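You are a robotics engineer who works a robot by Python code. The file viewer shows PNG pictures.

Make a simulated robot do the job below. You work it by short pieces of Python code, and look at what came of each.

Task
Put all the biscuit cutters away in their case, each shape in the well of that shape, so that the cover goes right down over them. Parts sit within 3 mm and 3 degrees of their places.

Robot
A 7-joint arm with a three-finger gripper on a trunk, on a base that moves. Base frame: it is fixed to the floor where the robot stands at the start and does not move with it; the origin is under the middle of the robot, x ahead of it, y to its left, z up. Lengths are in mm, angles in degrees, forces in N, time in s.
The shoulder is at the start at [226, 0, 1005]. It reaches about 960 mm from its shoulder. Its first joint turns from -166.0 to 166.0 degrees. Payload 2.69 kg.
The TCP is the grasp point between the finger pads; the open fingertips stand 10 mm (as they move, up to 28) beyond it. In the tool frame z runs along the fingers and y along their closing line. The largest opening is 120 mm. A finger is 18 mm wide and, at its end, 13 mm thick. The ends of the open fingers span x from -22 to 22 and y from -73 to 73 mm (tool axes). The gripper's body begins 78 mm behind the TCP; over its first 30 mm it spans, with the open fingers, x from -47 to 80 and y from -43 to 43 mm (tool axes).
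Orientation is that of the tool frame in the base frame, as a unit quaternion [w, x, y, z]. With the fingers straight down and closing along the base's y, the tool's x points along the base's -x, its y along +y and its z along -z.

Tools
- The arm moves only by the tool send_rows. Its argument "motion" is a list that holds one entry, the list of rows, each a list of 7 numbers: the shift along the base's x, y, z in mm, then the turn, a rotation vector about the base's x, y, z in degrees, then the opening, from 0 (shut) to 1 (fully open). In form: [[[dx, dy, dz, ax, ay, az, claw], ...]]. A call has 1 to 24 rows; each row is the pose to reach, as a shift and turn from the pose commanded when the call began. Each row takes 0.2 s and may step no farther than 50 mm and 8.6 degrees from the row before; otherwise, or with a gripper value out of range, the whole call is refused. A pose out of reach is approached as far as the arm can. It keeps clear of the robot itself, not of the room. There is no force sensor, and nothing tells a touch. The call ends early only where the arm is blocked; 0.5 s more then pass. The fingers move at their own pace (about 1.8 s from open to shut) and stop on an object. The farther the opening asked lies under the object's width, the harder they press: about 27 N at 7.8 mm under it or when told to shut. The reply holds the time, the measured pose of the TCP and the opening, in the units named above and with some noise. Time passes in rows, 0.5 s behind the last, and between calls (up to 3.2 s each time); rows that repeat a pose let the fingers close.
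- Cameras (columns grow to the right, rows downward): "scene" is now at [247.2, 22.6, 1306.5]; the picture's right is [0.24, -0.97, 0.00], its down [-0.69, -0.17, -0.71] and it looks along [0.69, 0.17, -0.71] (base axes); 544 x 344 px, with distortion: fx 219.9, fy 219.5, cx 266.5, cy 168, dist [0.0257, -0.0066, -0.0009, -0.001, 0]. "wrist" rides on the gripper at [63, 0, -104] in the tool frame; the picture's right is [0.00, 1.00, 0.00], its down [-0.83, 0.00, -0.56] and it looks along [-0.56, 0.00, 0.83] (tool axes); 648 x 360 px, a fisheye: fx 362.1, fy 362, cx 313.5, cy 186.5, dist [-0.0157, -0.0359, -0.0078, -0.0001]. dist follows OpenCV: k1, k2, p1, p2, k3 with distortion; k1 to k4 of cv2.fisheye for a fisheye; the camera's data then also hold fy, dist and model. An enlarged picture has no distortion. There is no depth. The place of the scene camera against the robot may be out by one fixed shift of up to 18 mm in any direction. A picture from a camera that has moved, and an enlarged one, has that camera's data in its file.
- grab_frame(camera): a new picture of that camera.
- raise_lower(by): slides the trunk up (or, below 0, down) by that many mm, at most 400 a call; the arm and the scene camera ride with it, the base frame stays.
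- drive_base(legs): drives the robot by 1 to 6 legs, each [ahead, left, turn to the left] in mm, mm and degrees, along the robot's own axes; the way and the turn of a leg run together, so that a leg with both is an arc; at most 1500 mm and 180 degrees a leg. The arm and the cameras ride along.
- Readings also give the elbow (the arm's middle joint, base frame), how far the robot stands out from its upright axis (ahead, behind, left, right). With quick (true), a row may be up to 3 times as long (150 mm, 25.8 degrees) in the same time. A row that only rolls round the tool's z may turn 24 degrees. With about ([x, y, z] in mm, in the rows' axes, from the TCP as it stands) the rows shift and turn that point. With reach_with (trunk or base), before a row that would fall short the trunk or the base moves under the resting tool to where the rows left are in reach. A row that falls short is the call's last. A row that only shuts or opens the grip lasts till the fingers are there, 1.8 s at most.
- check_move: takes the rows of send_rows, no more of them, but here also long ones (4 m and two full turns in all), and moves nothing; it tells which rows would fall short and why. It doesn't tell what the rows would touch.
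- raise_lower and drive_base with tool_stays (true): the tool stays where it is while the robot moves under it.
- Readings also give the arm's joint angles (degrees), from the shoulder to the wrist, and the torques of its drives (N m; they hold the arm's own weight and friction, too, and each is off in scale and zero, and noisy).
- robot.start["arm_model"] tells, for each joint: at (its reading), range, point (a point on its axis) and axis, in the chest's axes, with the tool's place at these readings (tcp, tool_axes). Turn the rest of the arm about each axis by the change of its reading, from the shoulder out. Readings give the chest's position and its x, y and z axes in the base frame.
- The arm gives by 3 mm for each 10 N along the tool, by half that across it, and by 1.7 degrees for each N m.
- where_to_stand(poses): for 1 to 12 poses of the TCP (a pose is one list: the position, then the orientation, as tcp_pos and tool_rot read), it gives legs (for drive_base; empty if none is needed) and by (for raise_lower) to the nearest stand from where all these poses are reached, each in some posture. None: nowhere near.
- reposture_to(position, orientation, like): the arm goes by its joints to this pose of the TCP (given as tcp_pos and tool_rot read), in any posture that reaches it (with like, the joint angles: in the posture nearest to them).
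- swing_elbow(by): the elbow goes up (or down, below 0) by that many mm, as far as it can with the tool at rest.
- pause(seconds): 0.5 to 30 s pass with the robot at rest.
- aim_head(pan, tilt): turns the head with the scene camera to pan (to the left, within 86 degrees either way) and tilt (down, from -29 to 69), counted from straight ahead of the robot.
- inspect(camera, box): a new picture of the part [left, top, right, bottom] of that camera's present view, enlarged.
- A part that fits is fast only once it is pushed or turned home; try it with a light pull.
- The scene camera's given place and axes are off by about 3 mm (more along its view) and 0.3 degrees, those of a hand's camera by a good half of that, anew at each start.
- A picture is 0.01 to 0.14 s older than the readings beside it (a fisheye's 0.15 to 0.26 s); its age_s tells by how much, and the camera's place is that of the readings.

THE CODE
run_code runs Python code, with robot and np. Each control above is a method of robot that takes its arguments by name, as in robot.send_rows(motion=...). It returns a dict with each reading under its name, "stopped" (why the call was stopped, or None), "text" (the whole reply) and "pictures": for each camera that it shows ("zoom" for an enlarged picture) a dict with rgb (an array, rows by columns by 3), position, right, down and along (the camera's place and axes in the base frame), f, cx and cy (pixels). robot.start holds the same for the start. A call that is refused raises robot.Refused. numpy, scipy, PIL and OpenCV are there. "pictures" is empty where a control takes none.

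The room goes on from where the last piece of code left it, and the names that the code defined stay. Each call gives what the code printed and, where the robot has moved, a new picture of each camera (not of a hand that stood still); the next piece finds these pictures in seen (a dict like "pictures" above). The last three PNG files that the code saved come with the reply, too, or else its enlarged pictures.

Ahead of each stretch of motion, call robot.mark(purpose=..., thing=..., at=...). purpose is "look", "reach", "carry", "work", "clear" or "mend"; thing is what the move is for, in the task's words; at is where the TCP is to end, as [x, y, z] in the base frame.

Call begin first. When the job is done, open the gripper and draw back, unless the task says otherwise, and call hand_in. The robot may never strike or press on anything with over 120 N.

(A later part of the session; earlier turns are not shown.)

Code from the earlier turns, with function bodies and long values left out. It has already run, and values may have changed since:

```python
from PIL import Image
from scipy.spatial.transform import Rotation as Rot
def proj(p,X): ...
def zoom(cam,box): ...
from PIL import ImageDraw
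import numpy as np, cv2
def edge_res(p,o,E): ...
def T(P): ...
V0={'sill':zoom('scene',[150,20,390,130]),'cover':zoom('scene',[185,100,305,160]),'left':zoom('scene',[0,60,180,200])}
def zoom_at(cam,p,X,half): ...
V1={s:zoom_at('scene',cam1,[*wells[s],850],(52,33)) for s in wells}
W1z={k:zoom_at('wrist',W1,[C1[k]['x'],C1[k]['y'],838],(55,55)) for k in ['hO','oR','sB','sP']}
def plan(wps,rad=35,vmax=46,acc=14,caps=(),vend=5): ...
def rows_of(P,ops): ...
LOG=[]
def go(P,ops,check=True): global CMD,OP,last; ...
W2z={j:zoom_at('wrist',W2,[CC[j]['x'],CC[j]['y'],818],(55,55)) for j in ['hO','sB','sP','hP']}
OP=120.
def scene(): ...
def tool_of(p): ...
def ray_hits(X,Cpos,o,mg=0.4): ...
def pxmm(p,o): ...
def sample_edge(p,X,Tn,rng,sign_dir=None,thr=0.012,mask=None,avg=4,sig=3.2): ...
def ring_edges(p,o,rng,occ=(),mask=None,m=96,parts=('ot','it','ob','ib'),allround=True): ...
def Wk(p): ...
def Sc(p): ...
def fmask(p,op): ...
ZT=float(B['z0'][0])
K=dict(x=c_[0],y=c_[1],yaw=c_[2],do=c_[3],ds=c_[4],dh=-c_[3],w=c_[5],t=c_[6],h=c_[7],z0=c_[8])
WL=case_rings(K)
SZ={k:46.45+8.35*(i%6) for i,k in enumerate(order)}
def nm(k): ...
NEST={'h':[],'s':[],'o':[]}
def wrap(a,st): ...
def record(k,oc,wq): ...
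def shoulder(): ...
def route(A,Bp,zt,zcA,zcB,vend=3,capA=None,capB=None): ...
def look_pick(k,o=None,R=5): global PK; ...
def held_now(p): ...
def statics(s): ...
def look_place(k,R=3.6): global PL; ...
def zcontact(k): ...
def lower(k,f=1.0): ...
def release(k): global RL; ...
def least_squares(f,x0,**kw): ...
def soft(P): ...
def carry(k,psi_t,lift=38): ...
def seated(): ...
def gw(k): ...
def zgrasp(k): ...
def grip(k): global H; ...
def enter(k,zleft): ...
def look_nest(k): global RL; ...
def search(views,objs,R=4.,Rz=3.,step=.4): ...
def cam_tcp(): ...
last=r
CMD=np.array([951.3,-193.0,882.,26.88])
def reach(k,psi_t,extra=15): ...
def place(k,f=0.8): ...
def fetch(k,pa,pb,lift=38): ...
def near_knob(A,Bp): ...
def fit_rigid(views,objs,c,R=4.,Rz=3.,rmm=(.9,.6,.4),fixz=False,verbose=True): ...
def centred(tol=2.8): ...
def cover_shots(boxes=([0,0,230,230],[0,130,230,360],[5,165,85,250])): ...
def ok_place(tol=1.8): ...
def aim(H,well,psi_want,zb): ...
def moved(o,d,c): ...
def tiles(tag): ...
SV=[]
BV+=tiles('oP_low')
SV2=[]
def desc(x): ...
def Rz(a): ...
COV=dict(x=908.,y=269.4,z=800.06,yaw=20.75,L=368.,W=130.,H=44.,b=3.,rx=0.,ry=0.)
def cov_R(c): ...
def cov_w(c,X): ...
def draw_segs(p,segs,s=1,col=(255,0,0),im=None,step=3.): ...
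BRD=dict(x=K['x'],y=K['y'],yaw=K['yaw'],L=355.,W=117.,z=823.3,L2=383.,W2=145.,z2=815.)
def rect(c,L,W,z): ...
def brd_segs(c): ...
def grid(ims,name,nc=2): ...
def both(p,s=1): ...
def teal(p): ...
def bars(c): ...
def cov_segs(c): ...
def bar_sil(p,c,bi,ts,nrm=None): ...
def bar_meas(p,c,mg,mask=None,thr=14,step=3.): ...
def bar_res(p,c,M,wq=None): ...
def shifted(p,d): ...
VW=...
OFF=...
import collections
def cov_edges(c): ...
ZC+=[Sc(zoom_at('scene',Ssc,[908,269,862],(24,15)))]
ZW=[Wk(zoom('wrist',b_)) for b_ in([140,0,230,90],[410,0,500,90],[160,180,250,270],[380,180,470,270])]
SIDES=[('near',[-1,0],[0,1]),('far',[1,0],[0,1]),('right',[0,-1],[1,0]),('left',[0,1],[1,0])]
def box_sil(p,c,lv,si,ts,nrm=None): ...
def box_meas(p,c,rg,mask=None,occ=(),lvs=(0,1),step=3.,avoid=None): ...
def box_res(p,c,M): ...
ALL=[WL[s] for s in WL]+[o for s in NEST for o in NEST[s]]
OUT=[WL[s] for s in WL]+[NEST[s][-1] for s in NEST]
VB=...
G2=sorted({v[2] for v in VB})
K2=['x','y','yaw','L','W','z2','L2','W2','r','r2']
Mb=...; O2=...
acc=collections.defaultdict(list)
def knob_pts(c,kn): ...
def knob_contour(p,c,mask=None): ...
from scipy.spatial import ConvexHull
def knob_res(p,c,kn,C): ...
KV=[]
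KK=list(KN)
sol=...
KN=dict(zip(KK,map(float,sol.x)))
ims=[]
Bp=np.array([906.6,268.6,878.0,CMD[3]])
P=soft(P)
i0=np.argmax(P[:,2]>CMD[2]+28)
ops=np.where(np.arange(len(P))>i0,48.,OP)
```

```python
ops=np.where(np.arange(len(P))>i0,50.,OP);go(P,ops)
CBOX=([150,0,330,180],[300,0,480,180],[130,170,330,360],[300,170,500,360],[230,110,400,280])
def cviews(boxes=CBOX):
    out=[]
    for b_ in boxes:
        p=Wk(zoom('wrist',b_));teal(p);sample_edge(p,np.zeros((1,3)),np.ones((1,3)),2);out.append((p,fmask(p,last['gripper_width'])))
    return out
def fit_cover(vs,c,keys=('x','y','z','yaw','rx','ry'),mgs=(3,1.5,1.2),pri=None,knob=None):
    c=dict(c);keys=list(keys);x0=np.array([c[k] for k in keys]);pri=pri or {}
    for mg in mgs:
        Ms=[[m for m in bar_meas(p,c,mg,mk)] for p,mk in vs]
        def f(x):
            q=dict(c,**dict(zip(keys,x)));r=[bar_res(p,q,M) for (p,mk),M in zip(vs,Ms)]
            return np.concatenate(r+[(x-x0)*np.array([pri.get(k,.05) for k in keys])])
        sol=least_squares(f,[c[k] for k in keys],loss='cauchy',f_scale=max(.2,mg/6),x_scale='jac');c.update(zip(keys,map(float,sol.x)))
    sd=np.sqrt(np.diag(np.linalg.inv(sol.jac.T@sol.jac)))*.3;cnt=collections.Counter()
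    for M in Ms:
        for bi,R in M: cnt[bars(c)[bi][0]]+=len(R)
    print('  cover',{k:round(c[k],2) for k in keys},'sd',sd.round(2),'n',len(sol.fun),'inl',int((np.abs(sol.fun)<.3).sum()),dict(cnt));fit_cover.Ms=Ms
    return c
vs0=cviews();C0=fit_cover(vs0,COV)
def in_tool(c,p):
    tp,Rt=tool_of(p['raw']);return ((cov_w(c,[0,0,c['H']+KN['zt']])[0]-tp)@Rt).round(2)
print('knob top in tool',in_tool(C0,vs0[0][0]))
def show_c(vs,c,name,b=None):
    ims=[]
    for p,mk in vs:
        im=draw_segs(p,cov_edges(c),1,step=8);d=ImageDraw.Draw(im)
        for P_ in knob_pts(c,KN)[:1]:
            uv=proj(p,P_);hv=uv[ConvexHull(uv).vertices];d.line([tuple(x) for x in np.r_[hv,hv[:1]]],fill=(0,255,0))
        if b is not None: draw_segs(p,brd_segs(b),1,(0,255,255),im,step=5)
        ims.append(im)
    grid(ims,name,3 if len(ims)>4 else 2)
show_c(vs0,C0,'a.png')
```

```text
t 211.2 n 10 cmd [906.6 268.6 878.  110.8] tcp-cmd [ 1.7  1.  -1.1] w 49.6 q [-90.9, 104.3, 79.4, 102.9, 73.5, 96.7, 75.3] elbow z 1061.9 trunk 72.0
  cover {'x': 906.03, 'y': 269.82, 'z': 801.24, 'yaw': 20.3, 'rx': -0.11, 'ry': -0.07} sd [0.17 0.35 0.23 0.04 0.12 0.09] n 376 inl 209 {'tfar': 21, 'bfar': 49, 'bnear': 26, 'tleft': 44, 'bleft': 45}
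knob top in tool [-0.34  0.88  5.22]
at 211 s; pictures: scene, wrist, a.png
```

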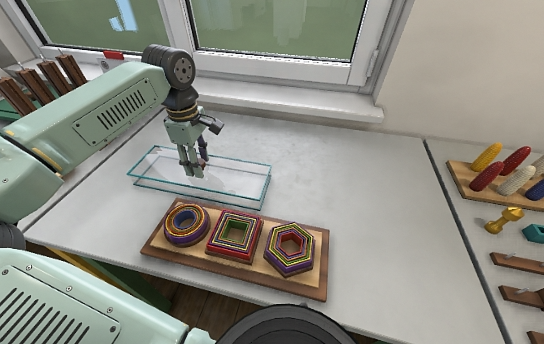

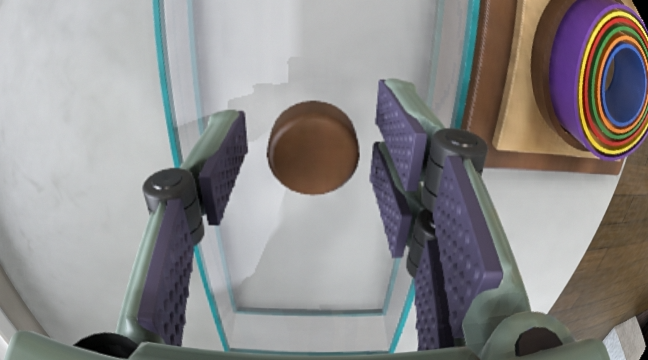

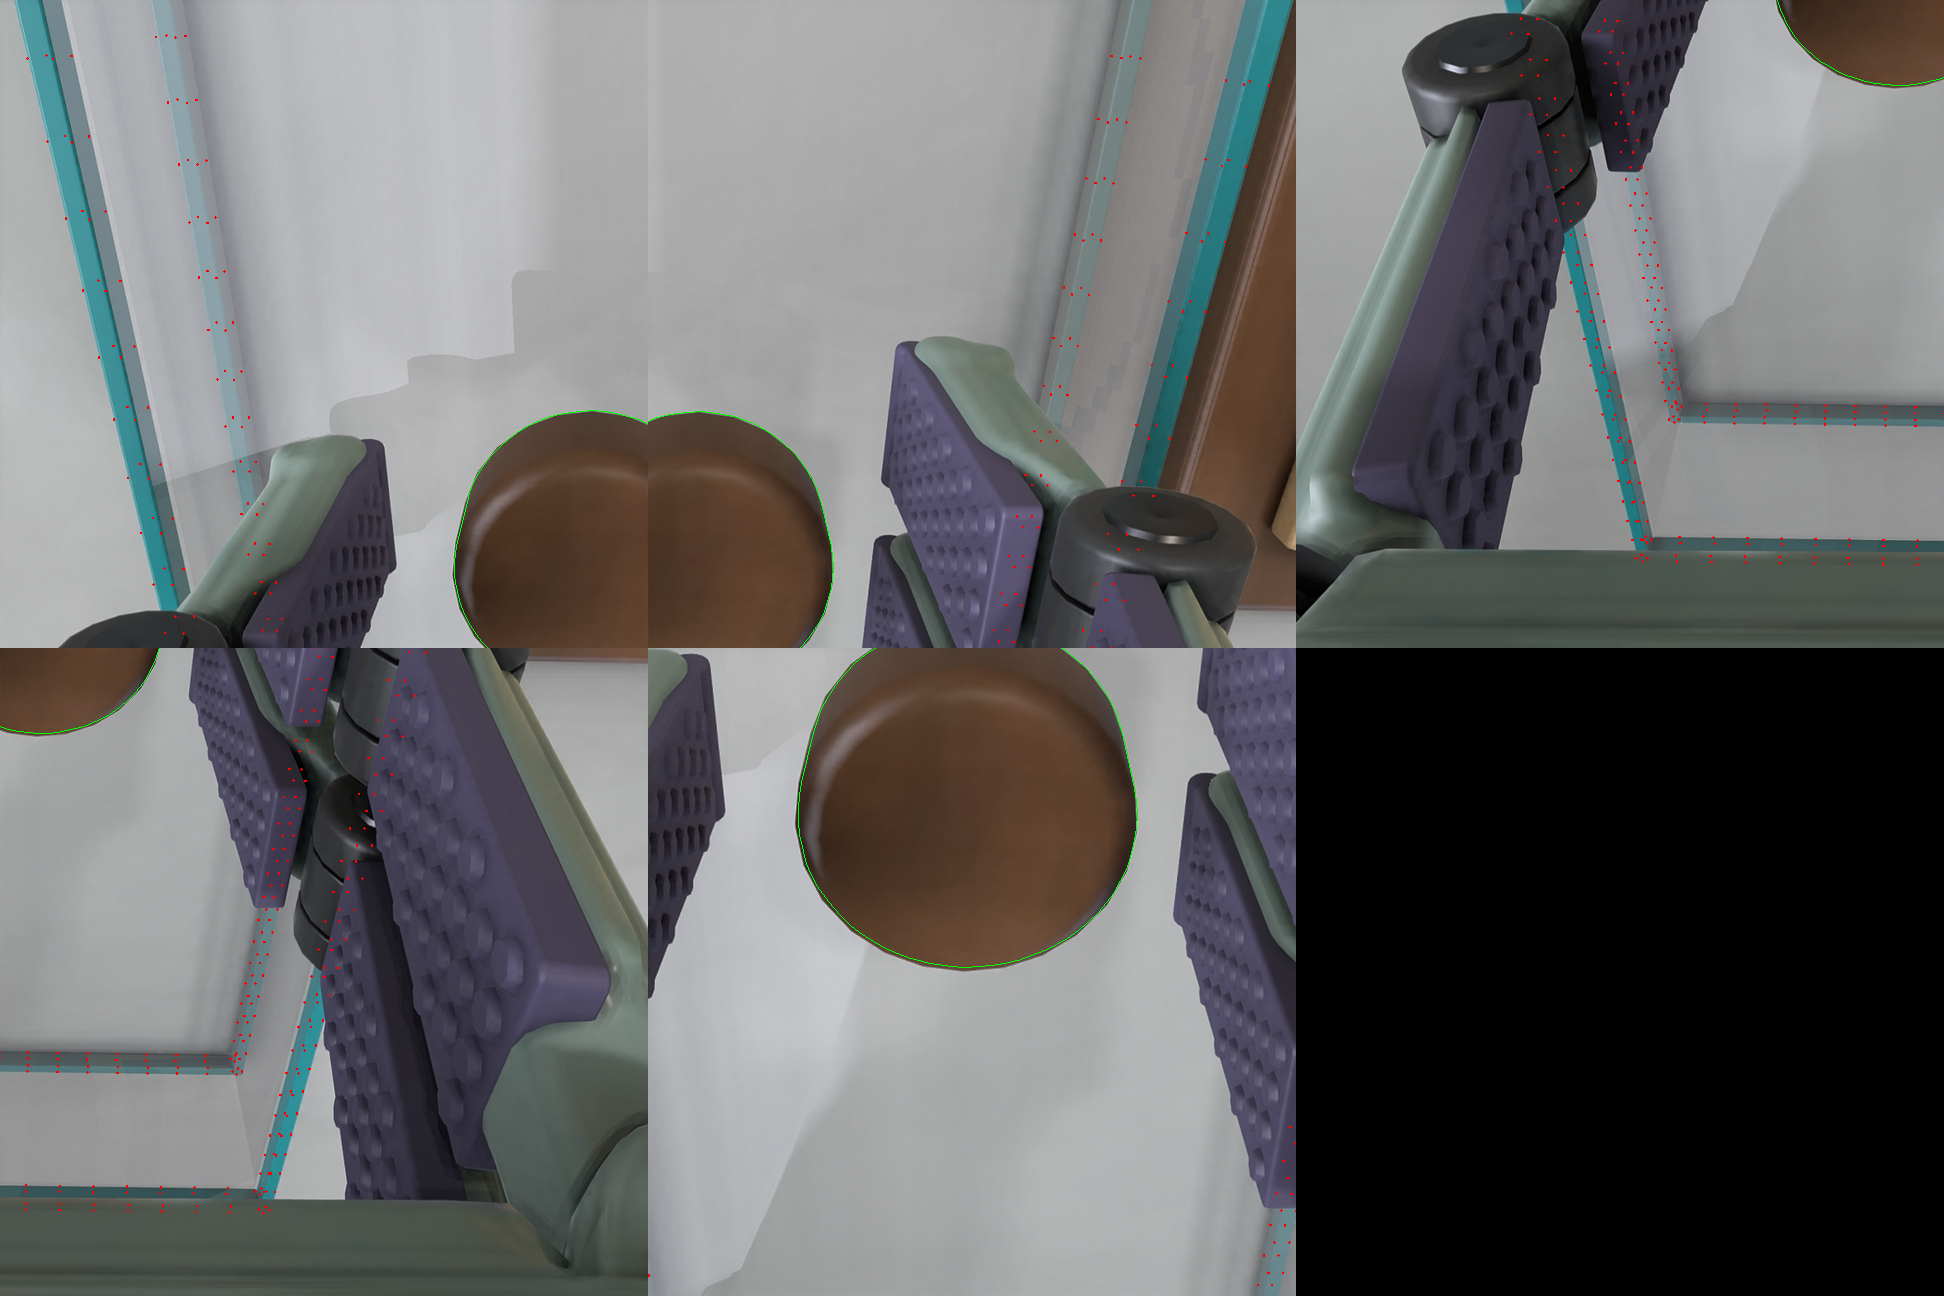

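```python
Ssc=Sc(scene());SV3=[Sc(zoom_at('scene',Ssc,X,(48,31))) for X in ([774,176,835],[814,68,835],[855,-41,835],[906,269,850])]
grid([Image.fromarray(p['rgb']).resize((816,519),Image.LANCZOS) for p in SV3],'b.png')
r=go([CMD]*2,[34,22.5],check=False);print(r['joint torques']);TQ0=r['joint torques']
vs1=cviews();C1=fit_cover(vs1,C0);print('knob top in tool',in_tool(C1,vs1[0][0]));show_c(vs1,C1,'a.png')
```

```text
t 212.9 n 2 cmd [906.6 268.6 878.  110.8] tcp-cmd [ 1.4  0.9 -1.1] w 30.7 q [-91.0, 104.3, 79.4, 103.0, 73.5, 96.7, 75.4] elbow z 1058.8 trunk 72.0
[2.24, 17.58, -10.04, -3.79, -0.15, 0.11, -0.11]
  cover {'x': 891.47, 'y': 316.35, 'z': 799.2, 'yaw': 16.54, 'rx': -8.66, 'ry': -2.37} sd [1.27 2.2  1.33 0.4  0.83 0.33] n 288 inl 142 {'tfar': 22, 'bfar': 28, 'tleft': 45, 'bleft': 46}
knob top in tool [-60.06  -0.22   8.1 ]
at 213 s; pictures: scene, wrist, b.png, a.png
```

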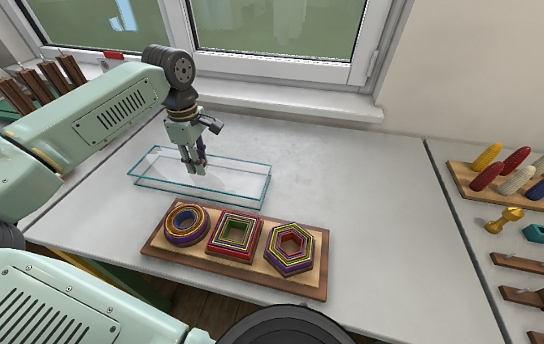

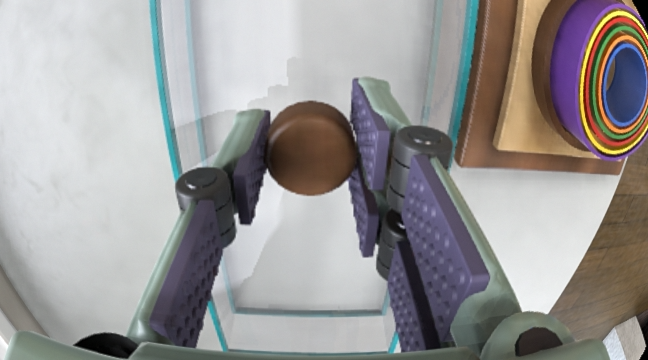

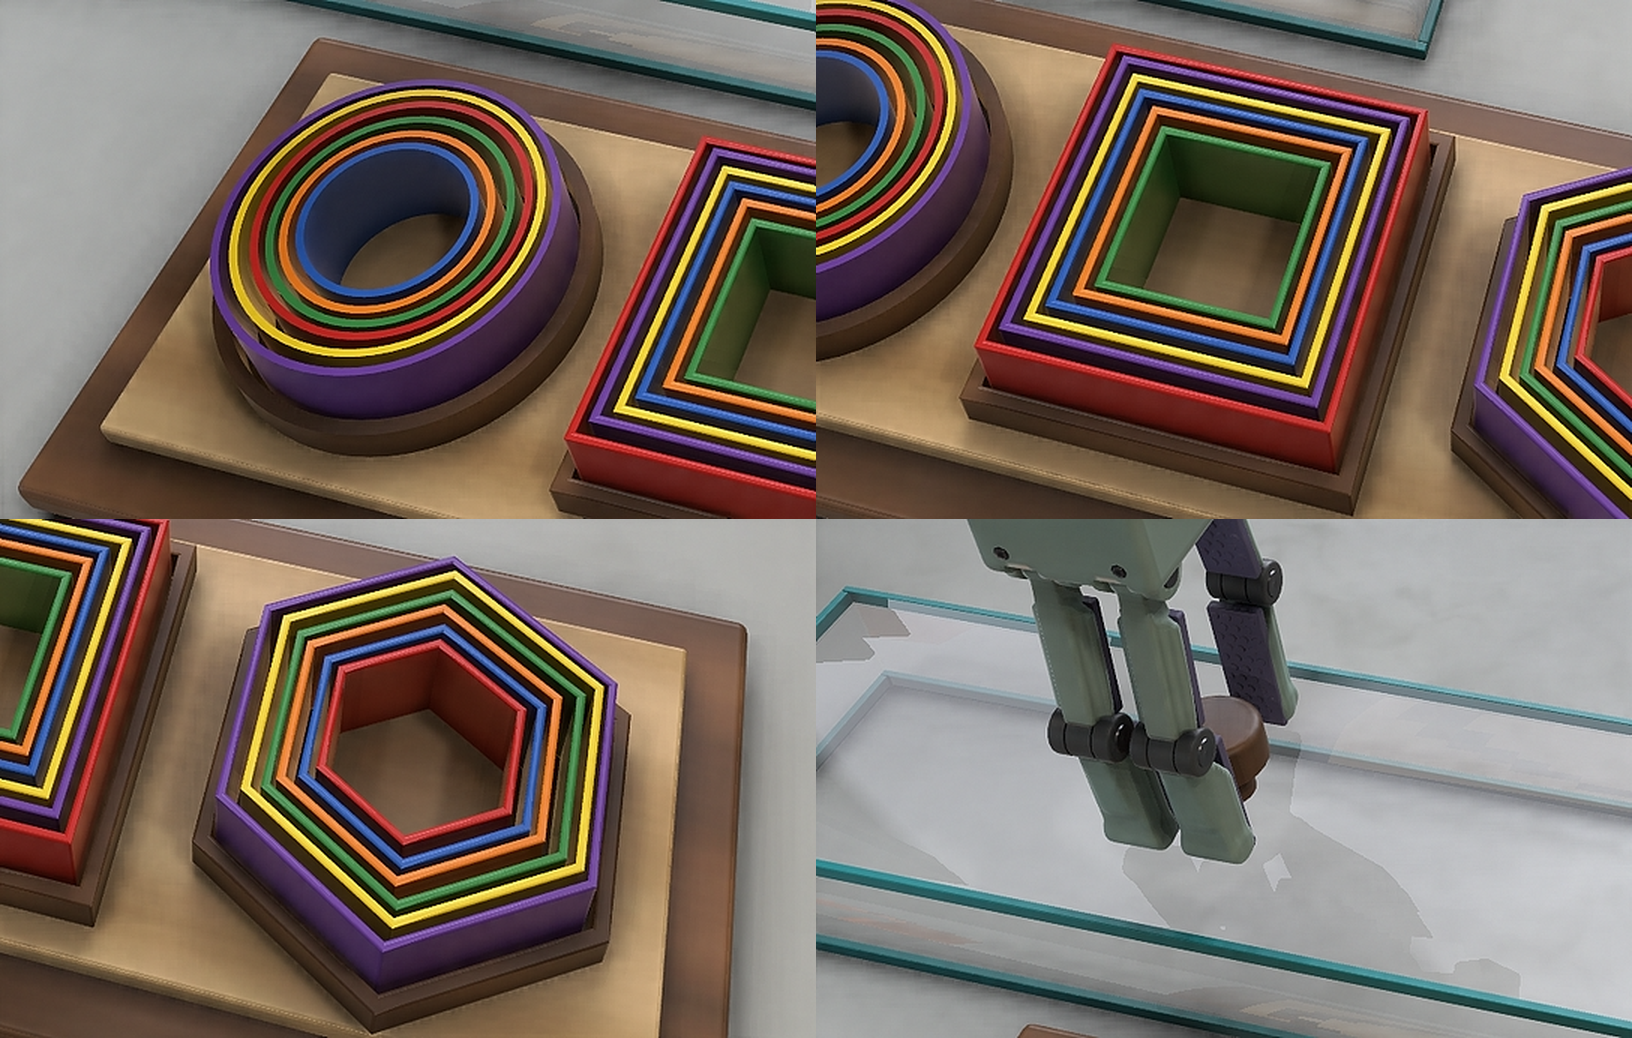

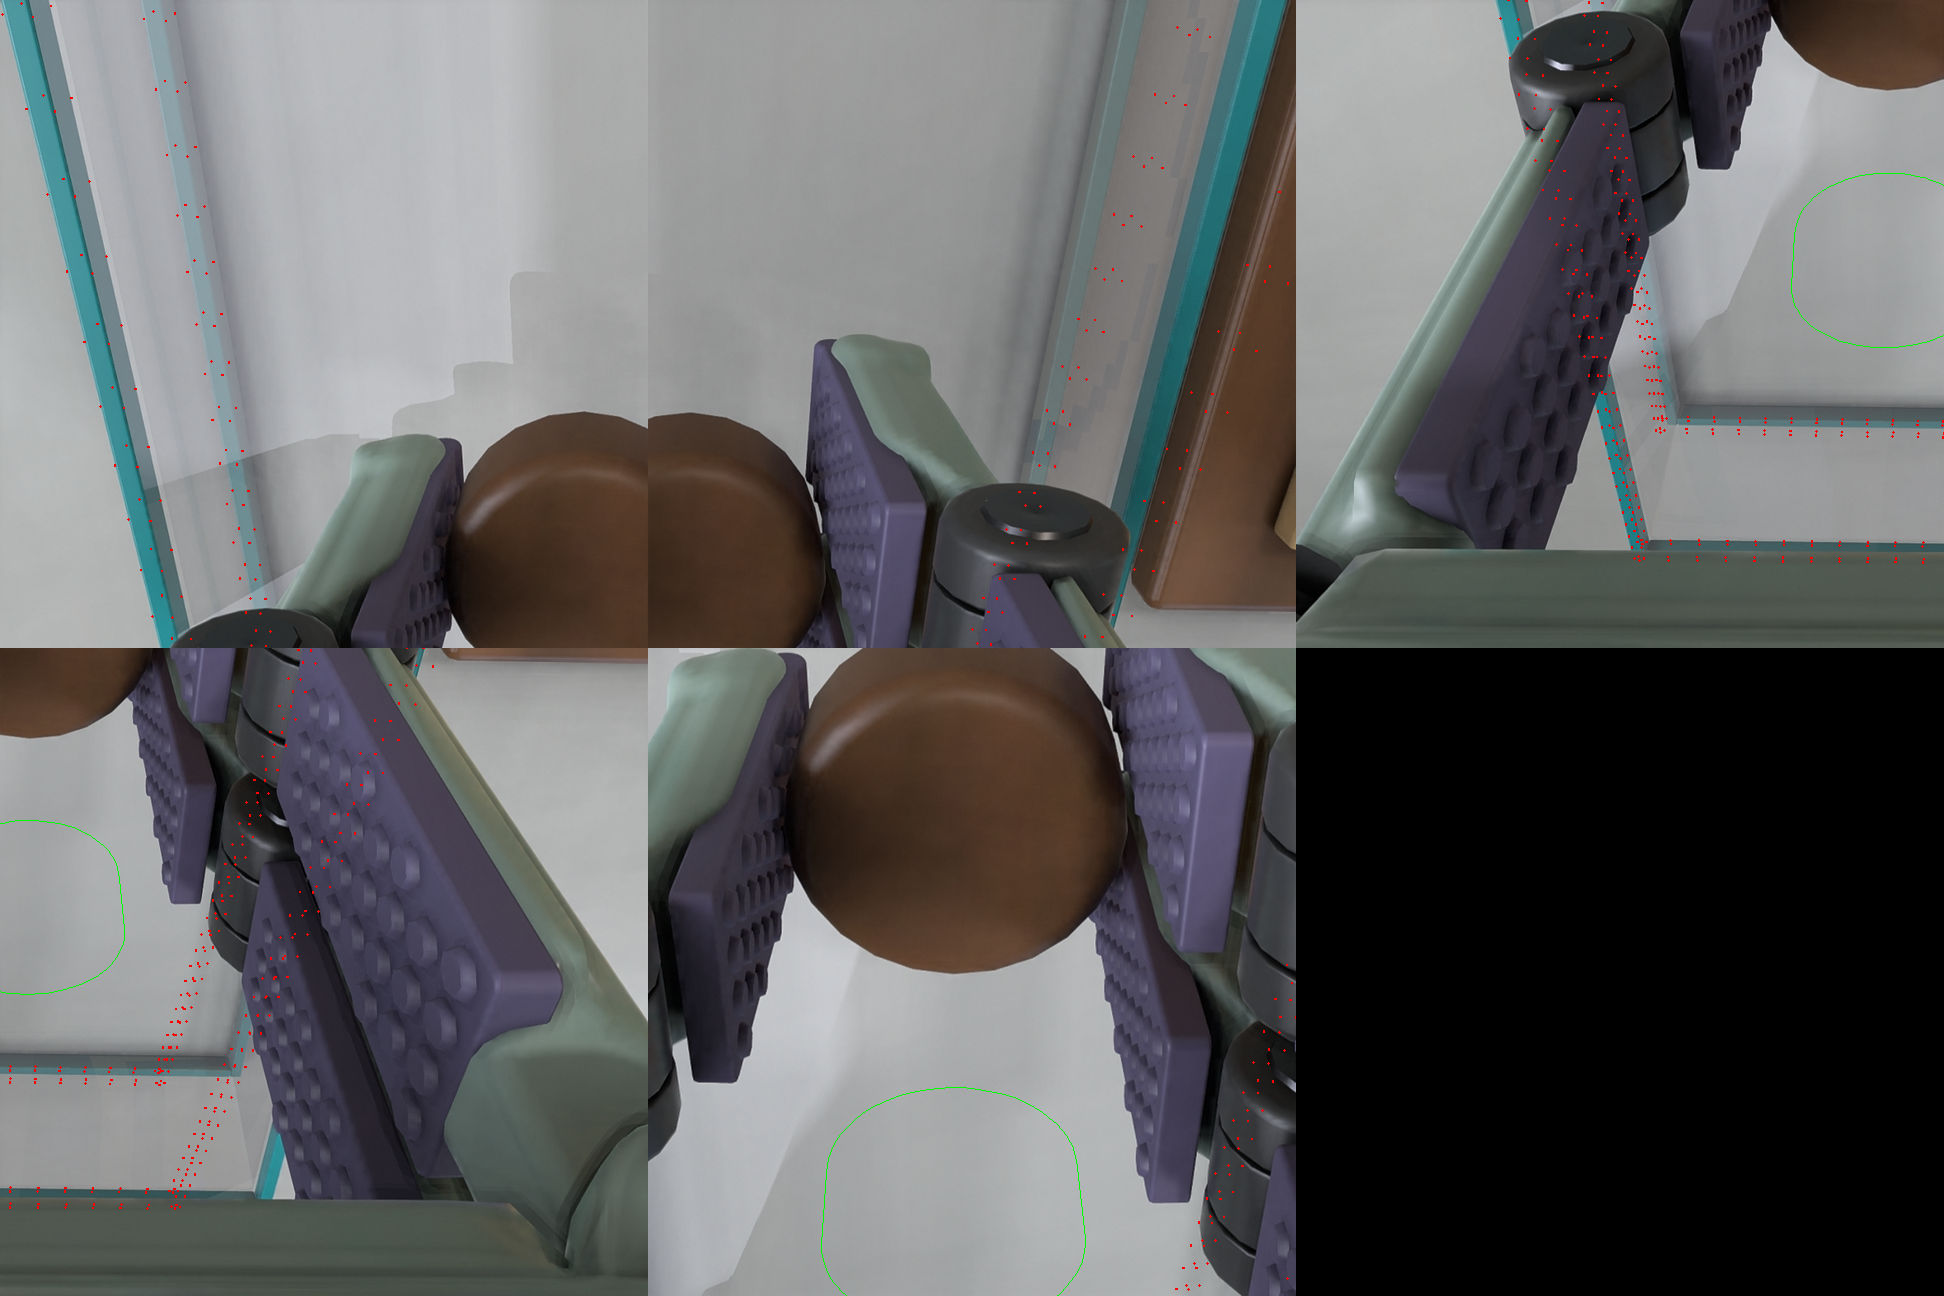

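```python
def cov_lines(c):
    W,L,H,b,bt,bb=[c[k] for k in('W','L','H','b','bt','bb')];w,l=W/2,L/2;out=[]
    for s,n in((1,'far'),(-1,'near')):
        for nm_,x,z in(('to',w,H),('ti',w-b,H),('tl',w-b,H-bt),('bo',w,bb),('bl',w-b,0)): out.append((n+'_'+nm_,np.array([s*x,-l+6,z]),np.array([s*x,l-6,z])))
    for nm_,y,z in(('tl',l-b,H-bt),('bo',l,bb),('bl',l-b,0)): out.append(('left_'+nm_,np.array([-w+6,y,z]),np.array([w-6,y,z])))
    return out
def line_meas(p,c,rg,mask,use=None,step=2.):
    out=[]
    for li,(n,A,Bb) in enumerate(cov_lines(c)):
        if use and not use(n): continue
        Ln=np.linalg.norm(Bb-A);ts=np.arange(0,Ln,step)/Ln;X=cov_w(c,A+(Bb-A)*ts[:,None]);v=X-p['position'];ok=v@p['along']>.4*np.linalg.norm(v,axis=1);ts,X=ts[ok],X[ok]
        if len(ts)<3: continue
        uv=proj(p,X);ins=(uv>0).all(1)&(uv<p['rgb'].shape[1::-1]).all(1)
        if ins.sum()<3: continue
        sc=p['f']/np.linalg.norm(X-p['position'],axis=1);tn=cov_R(c)@((Bb-A)/Ln)
        i,e,nr,g=sample_edge(p,X,np.tile(tn,(len(X),1)),max(1.5,rg*np.median(sc[ins])),mask=mask,thr=.015)
        if len(i)>2: out.append((li,ts[i],e,nr,sc[i],g))
    return out
def line_res(p,c,M):
    Ls=cov_lines(c);r=[((proj(p,cov_w(c,Ls[li][1]+(Ls[li][2]-Ls[li][1])*ts[:,None]))-e)*n).sum(1)/sc*np.clip(g/.05,.4,1) for li,ts,e,n,sc,g in M]
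    return np.concatenate(r) if r else np.zeros(0)
def knob_meas(p,c,rg,mask):
    P_=knob_pts(c,KN)[0];hv=ConvexHull(proj(p,P_)).vertices;X=P_[hv];Tn=np.roll(X,-1,0)-np.roll(X,1,0);Tn/=np.linalg.norm(Tn,axis=1)[:,None]
    sc=p['f']/np.linalg.norm(X.mean(0)-p['position']);i,e,n,g=sample_edge(p,X,Tn,max(1.5,rg*sc),mask=mask,thr=.05)
    return hv[i],e,n,sc
def knob_r(p,c,m,kn=None): return ((proj(p,knob_pts(c,kn or KN)[0][m[0]])-m[1])*m[2]).sum(1)/m[3] if len(m[0]) else np.zeros(0)
POSE=('x','y','z','yaw','rx','ry')
def fit_cover(vs,c,keys=POSE,rgs=(1.2,.8,.5),pri=None,use=None,kk=()):
    c=dict(c);keys=list(keys);x0=np.array([c[k] for k in keys]+[KN[k] for k in kk]);pri=dict(dict(rx=1,ry=1,yaw=1),**(pri or {}));kn=dict(KN)
    for rg in rgs:
        Ms=[line_meas(p,c,rg,mk,use) for p,mk in vs];Ks=[knob_meas(p,c,rg,mk) for p,mk in vs]
        def f(x):
            q=dict(c,**dict(zip(keys,x)));k2=dict(kn,**dict(zip(kk,x[len(keys):])))
            return np.concatenate([line_res(p,q,M) for (p,mk),M in zip(vs,Ms)]+[knob_r(p,q,m,k2)*.7 for (p,mk),m in zip(vs,Ks)]+[(x-x0)*np.array([pri.get(k,.2) for k in keys+list(kk)])])
        sol=least_squares(f,[c[k] for k in keys]+[kn[k] for k in kk],loss='cauchy',f_scale=max(.12,rg/4),x_scale='jac');c.update(zip(keys,map(float,sol.x)));kn.update(zip(kk,map(float,sol.x[len(keys):])))
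    sd=np.sqrt(np.diag(np.linalg.inv(sol.jac.T@sol.jac)))*.3;acc=collections.defaultdict(list)
    for (p,mk),M in zip(vs,Ms):
        for m in M: acc[cov_lines(c)[m[0]][0]]+=list(line_res(p,c,[m]))
    print('  cover',{k:round(c[k],2) for k in keys},{k:round(kn[k],2) for k in kk},'sd',sd.round(2),'n',len(sol.fun),'inl',int((np.abs(sol.fun)<.25).sum()))
    print('   ',{k:(len(v),round(float(np.median(v)),2)) for k,v in acc.items()},'knob',sum(len(m[0]) for m in Ks));fit_cover.kn=kn;fit_cover.Ms=Ms
    return c
def attach(c,p_from,p_to):
    # move c along with the camera from one picture to another
    t0,R0=tool_of(p_from['raw']);t1,R1=tool_of(p_to['raw']);D=R1@R0.T;pos=t1+D@(np.array([c['x'],c['y'],c['z']])-t0);Rm=D@cov_R(c)
    yaw=np.degrees(np.arctan2(Rm[1,0]-Rm[0,1],Rm[0,0]+Rm[1,1]));rv=np.degrees(Rot.from_matrix(Rz(yaw).T@Rm).as_rotvec())
    return dict(c,x=pos[0],y=pos[1],z=pos[2],yaw=yaw,rx=rv[0],ry=rv[1])
C0=fit_cover(vs0,C0);print('knob top in tool',in_tool(C0,vs0[0][0]))
c=attach(C0,vs0[0][0],vs1[0][0]);c['x']+=1.0*np.cos(np.radians(20.5));c['y']+=1.0*np.sin(np.radians(20.5))
C1=fit_cover(vs1,c);print('knob top in tool',in_tool(C1,vs1[0][0]))
C1b=fit_cover(vs1,C1,keys=POSE+('W','b','bt','bb','H'),pri=dict(W=1,b=1,bt=1,bb=1,H=1),kk=('R','zt'));show_c(vs1,C1,'a.png')
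```

```text
cover {'x': 905.75, 'y': 270.28, 'z': 800.8, 'yaw': 20.31, 'rx': -0.08, 'ry': 0.04} {} sd [0.04 0.09 0.05 0.01 0.02 0.04] n 885 inl 803
    {'far_to': (44, -0.03), 'far_ti': (57, 0.0), 'far_tl': (66, 0.02), 'far_bo': (79, 0.05), 'far_bl': (70, -0.08), 'near_to': (27, -0.26), 'near_ti': (26, -0.34), 'near_tl': (26, 0.02), 'near_bo': (61, -0.0), 'near_bl': (59, 0.1), 'left_tl': (66, -0.0), 'left_bo': (67, 0.07), 'left_bl': (67, -0.08)} knob 164
knob top in tool [-0.84  0.85  5.66]
  cover {'x': 906.47, 'y': 270.34, 'z': 801.76, 'yaw': 20.35, 'rx': -0.07, 'ry': 0.05} {} sd [0.04 0.11 0.06 0.05 0.02 0.05] n 649 inl 585
    {'far_to': (37, 0.01), 'far_ti': (37, 0.01), 'far_tl': (37, 0.04), 'far_bo': (44, -0.06), 'far_bl': (42, -0.06), 'near_to': (30, -0.2), 'near_ti': (28, -0.32), 'near_tl': (28, 0.04), 'near_bo': (35, 0.01), 'near_bl': (34, 0.29), 'left_tl': (61, -0.01), 'left_bo': (65, 0.07), 'left_bl': (65, -0.05)} knob 100
knob top in tool [-0.59 -0.12  4.82]
  cover {'x': 906.56, 'y': 270.14, 'z': 801.31, 'yaw': 20.34, 'rx': -0.09, 'ry': 0.03, 'W': 125.82, 'b': 2.89, 'bt': 4.93, 'bb': 4.98, 'H': 46.27} {'R': 15.99, 'zt': 27.53} sd [0.21 0.55 0.43 0.05 0.1  0.05 0.29 0.07 0.13 0.09 0.18 0.21 1.06] n 656 inl 629
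    {'far_to': (37, 0.05), 'far_ti': (37, -0.04), 'far_tl': (37, 0.03), 'far_bo': (44, -0.11), 'far_bl': (42, 0.13), 'near_to': (30, -0.05), 'near_ti': (28, -0.29), 'near_tl': (28, 0.03), 'near_bo': (35, 0.02), 'near_bl': (34, -0.01), 'left_tl': (61, 0.0), 'left_bo': (65, -0.02), 'left_bl': (65, 0.02)} knob 100
at 213 s; pictures: a.png
```

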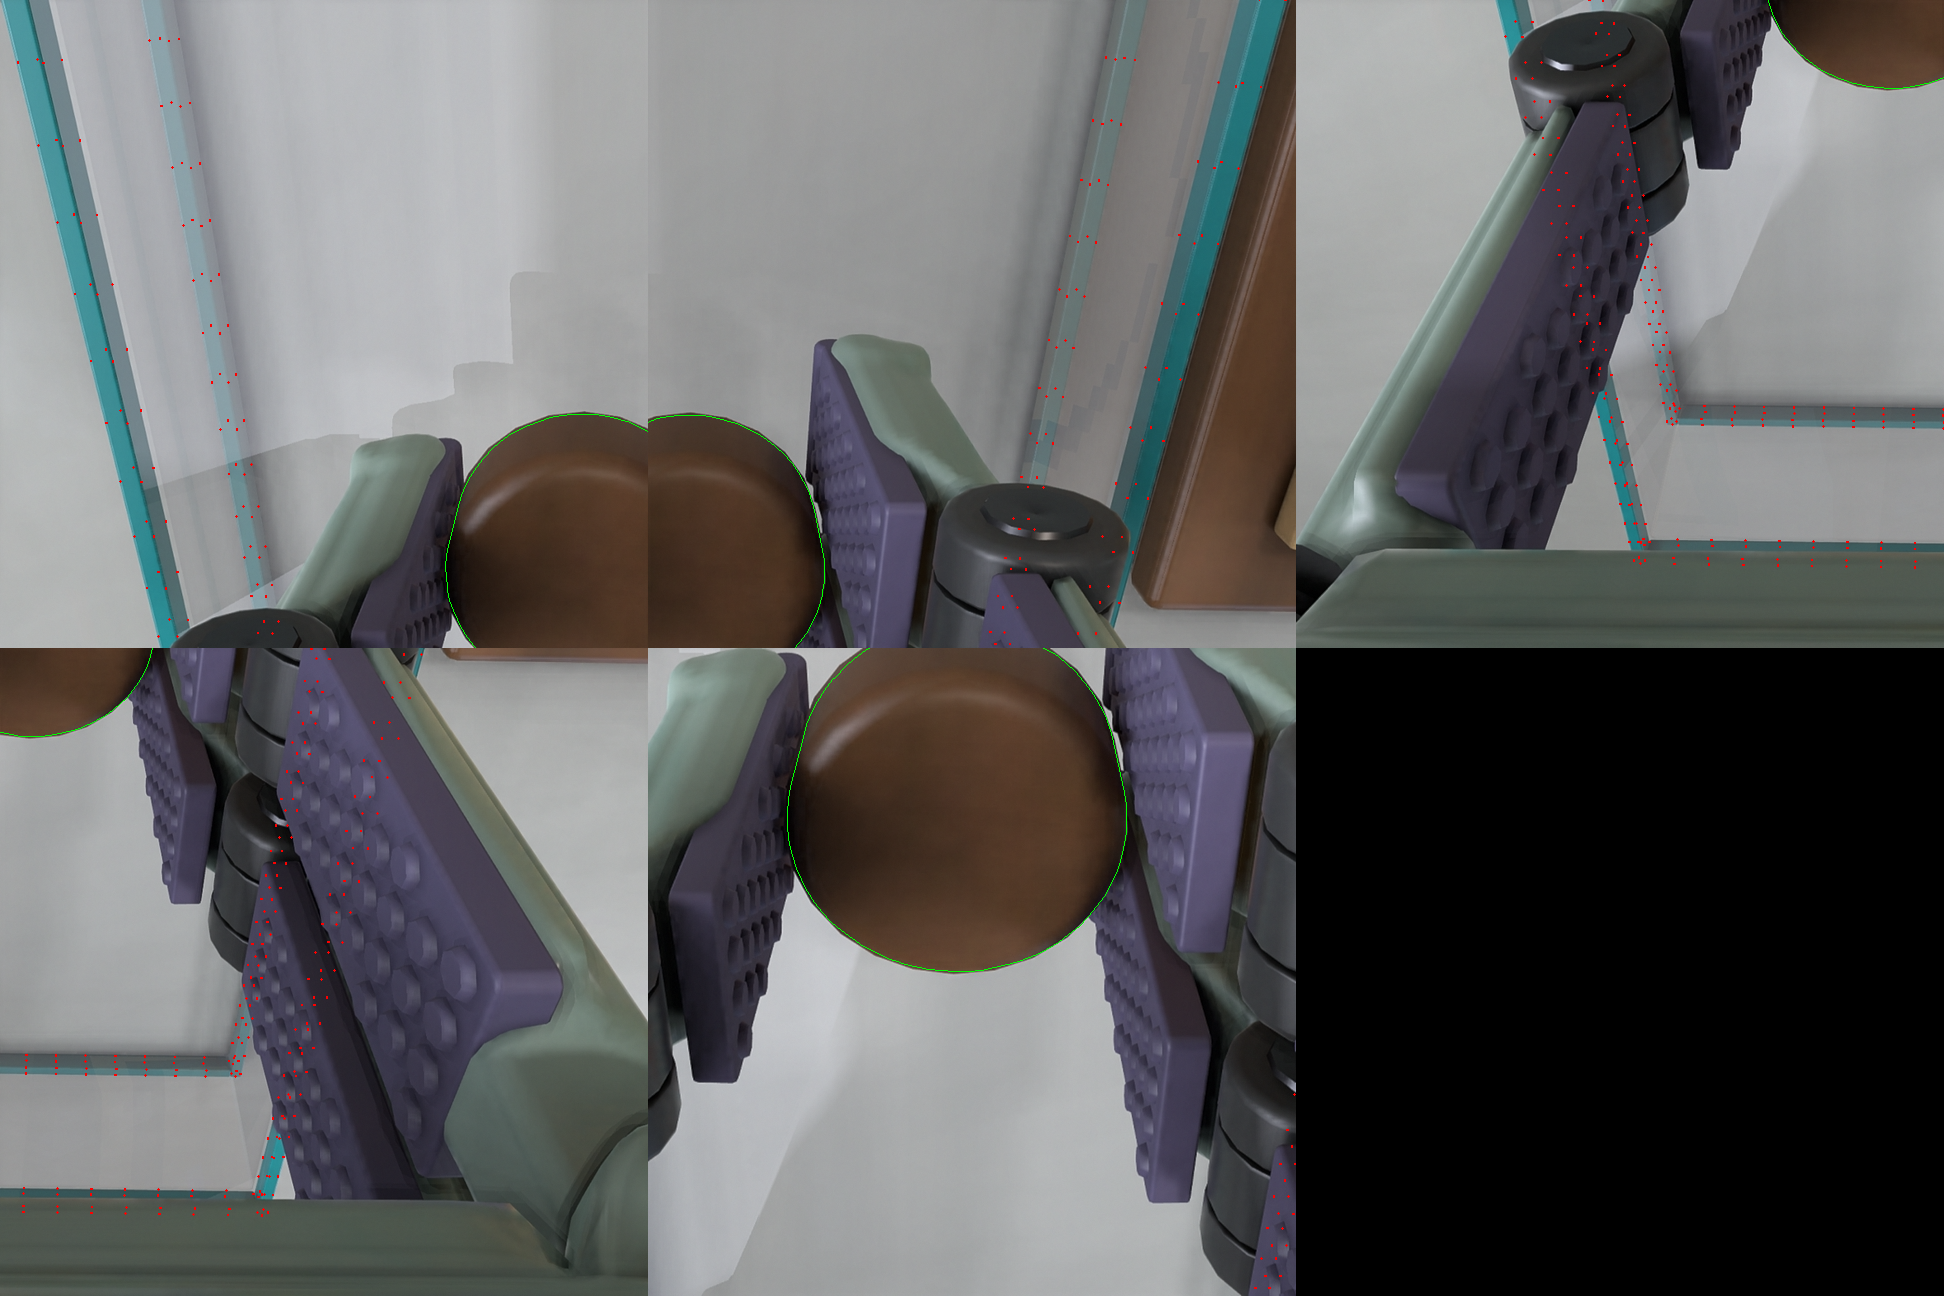

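```python
KN.update(R=16.0,zt=27.5);DIM=dict(W=125.85,b=2.9,bt=4.95,bb=4.98,H=46.2,L=367.)
C1=fit_cover(vs1,dict(C1b,**DIM));print(in_tool(C1,vs1[0][0]));HC=dict(c=C1,p=vs1[0][0]);ZG=CMD[2]
Bp=np.array([814.6,64.3,ZG+61,CMD[3]+0.08])
P=plan([CMD,[CMD[0],CMD[1],ZG+73,CMD[3]],[Bp[0],Bp[1],ZG+73,Bp[3]],Bp+[0,0,3,0]],rad=[(26,45),(55,8)],vmax=36,acc=9,caps=[(8,10)],vend=4);P[-1,2]-=3;P=soft(P)
print(np.c_[P.round(1),(T(P[:,:2])-T(CMD[:2])).round(1),(P[:,2]-ZG+800).round(0)])
print(robot.check_move(motion=[rows_of(P,OP)])['text']);print(last['elbow'],shoulder())
for l in LOG:
    if np.hypot(l['cmd'][0]-814,l['cmd'][1]-69)<5 and l['cmd'][2]>880: print(l['cmd'].round(1),np.round(np.array(l['r']['tcp_pos'])-l['cmd'][:3],1),l['r']['joint angles'],l['r']['elbow'])
```

```text
cover {'x': 906.58, 'y': 270.14, 'z': 801.38, 'yaw': 20.34, 'rx': -0.1, 'ry': 0.02} {} sd [0.04 0.06 0.05 0.05 0.02 0.05] n 648 inl 625
    {'far_to': (38, 0.04), 'far_ti': (37, -0.07), 'far_tl': (37, 0.02), 'far_bo': (44, -0.17), 'far_bl': (42, 0.09), 'near_to': (30, -0.04), 'near_ti': (28, -0.28), 'near_tl': (28, 0.02), 'near_bo': (35, 0.03), 'near_bl': (34, 0.0), 'left_tl': (61, -0.06), 'left_bo': (65, 0.01), 'left_bl': (65, 0.05)} knob 98
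[-0.4  -0.11  4.63]
[[ 906.6  268.6  886.9  110.8    0.     0.   809. ]
 [ 906.6  268.6  901.   110.8    0.     0.   823. ]
 [ 906.6  268.6  922.9  110.8    0.     0.   845. ]
 [ 900.5  255.   946.3  110.8  -10.5  -10.5  868. ]
 [ 886.9  224.8  951.   110.8  -34.   -34.   873. ]
 [ 873.   194.1  951.   110.8  -57.8  -57.8  873. ]
 [ 859.2  163.3  951.   110.8  -81.6  -81.7  873. ]
 [ 845.3  132.6  951.   110.8 -105.5 -105.5  873. ]
 [ 832.5  104.1  950.9  110.8 -127.6 -127.6  873. ]
 [ 822.9   82.7  949.8  110.8 -144.2 -144.2  872. ]
 [ 816.6   68.7  947.   110.8 -155.  -155.   869. ]
 [ 814.6   64.3  942.   110.8 -158.4 -158.4  864. ]
 [ 814.6   64.3  939.6  110.8 -158.4 -158.4  862. ]
 [ 814.6   64.3  939.   110.8 -158.4 -158.4  861. ]]
every row is in reach
[554.3, 196.9, 1058.8] [ 651.27 -138.02]
[813.9  69.  887.6 110.5] [-0.3  0.7  0.1] [-104.9, 100.5, 60.8, 140.9, 60.4, 99.1, 49.0] [475.6, 166.8, 1047.1]
[813.8  69.  904.2 110.4] [0.6 1.2 1. ] [-107.6, 106.4, 59.5, 139.2, 56.2, 96.0, 52.5] [468.8, 145.6, 1084.5]
[813.5  70.  902.6 110.5] [ 2.   0.4 -0.7] [-109.6, 109.4, 60.7, 139.4, 55.4, 92.6, 54.3] [459.9, 134.1, 1098.2]
[814.5  67.  901.4 110.4] [ 0.9 -0.1  0.7] [-105.5, 103.4, 59.1, 139.6, 57.4, 98.5, 50.0] [472.2, 158.9, 1066.6]
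[814.4  67.5 900.  110.4] [ 0.3  0.5 -0. ] [-105.5, 103.3, 59.1, 139.8, 57.6, 98.5, 49.6] [470.5, 162.1, 1064.1]
[814.3  67.8 897.8 110.5] [1.3 1.5 0.5] [-105.8, 102.9, 59.9, 140.0, 58.4, 98.0, 50.0] [471.0, 159.7, 1063.3]
at 213 s; pictures: scene, wrist
```

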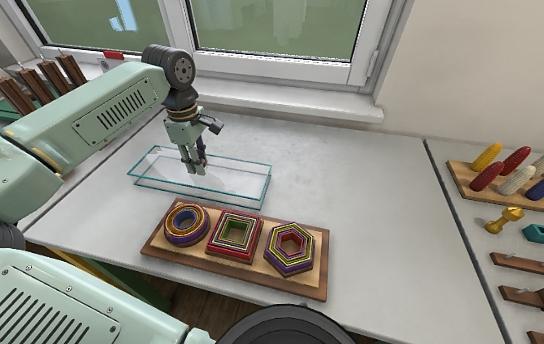

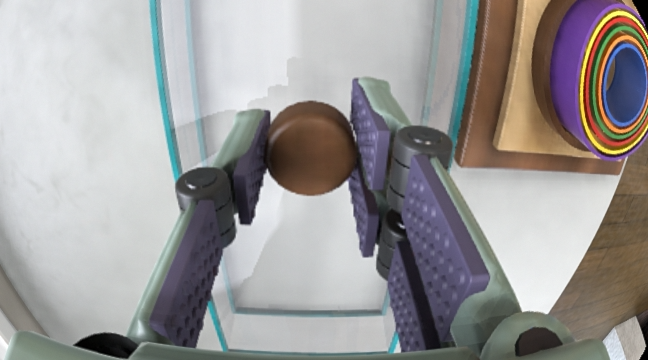

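```python
robot.mark(purpose='carry',thing='cover',at=[815.5,65.3,893.0])
r=go(P,OP);print(r['joint torques'],r['elbow'])
vs2=cviews();c=attach(HC['c'],HC['p'],vs2[0][0]);print({k:round(float(c[k]),2) for k in POSE})
C2=fit_cover(vs2,c);print(in_tool(C2,vs2[0][0]));show_c(vs2,C2,'a.png',BRD)
```

```text
t 215.8 n 14 cmd [814.6  64.3 939.  110.8] tcp-cmd [0.3 1.9 1. ] w 30.7 q [-108.2, 110.0, 55.1, 135.9, 51.0, 97.2, 52.9] elbow z 1107.1 trunk 72.0
[2.64, 11.52, -7.39, -6.72, 0.02, 0.17, -0.17] [466.1, 136.8, 1107.1]
{'x': 815.89, 'y': 65.06, 'z': 861.27, 'yaw': 20.5, 'rx': -0.01, 'ry': -0.0}
  cover {'x': 815.9, 'y': 65.06, 'z': 861.28, 'yaw': 20.48, 'rx': 0.01, 'ry': -0.04} {} sd [0.03 0.07 0.05 0.05 0.02 0.04] n 634 inl 608
    {'far_to': (37, -0.22), 'far_ti': (37, -0.03), 'far_tl': (37, 0.03), 'far_bo': (44, -0.13), 'far_bl': (42, 0.06), 'near_to': (30, -0.07), 'near_ti': (28, -0.29), 'near_tl': (28, 0.1), 'near_bo': (35, 0.0), 'near_bl': (21, -0.01), 'left_tl': (61, -0.03), 'left_bo': (65, 0.07), 'left_bl': (65, -0.03)} knob 98
[-0.38 -0.08  4.62]
at 216 s; pictures: scene, wrist, a.png
```

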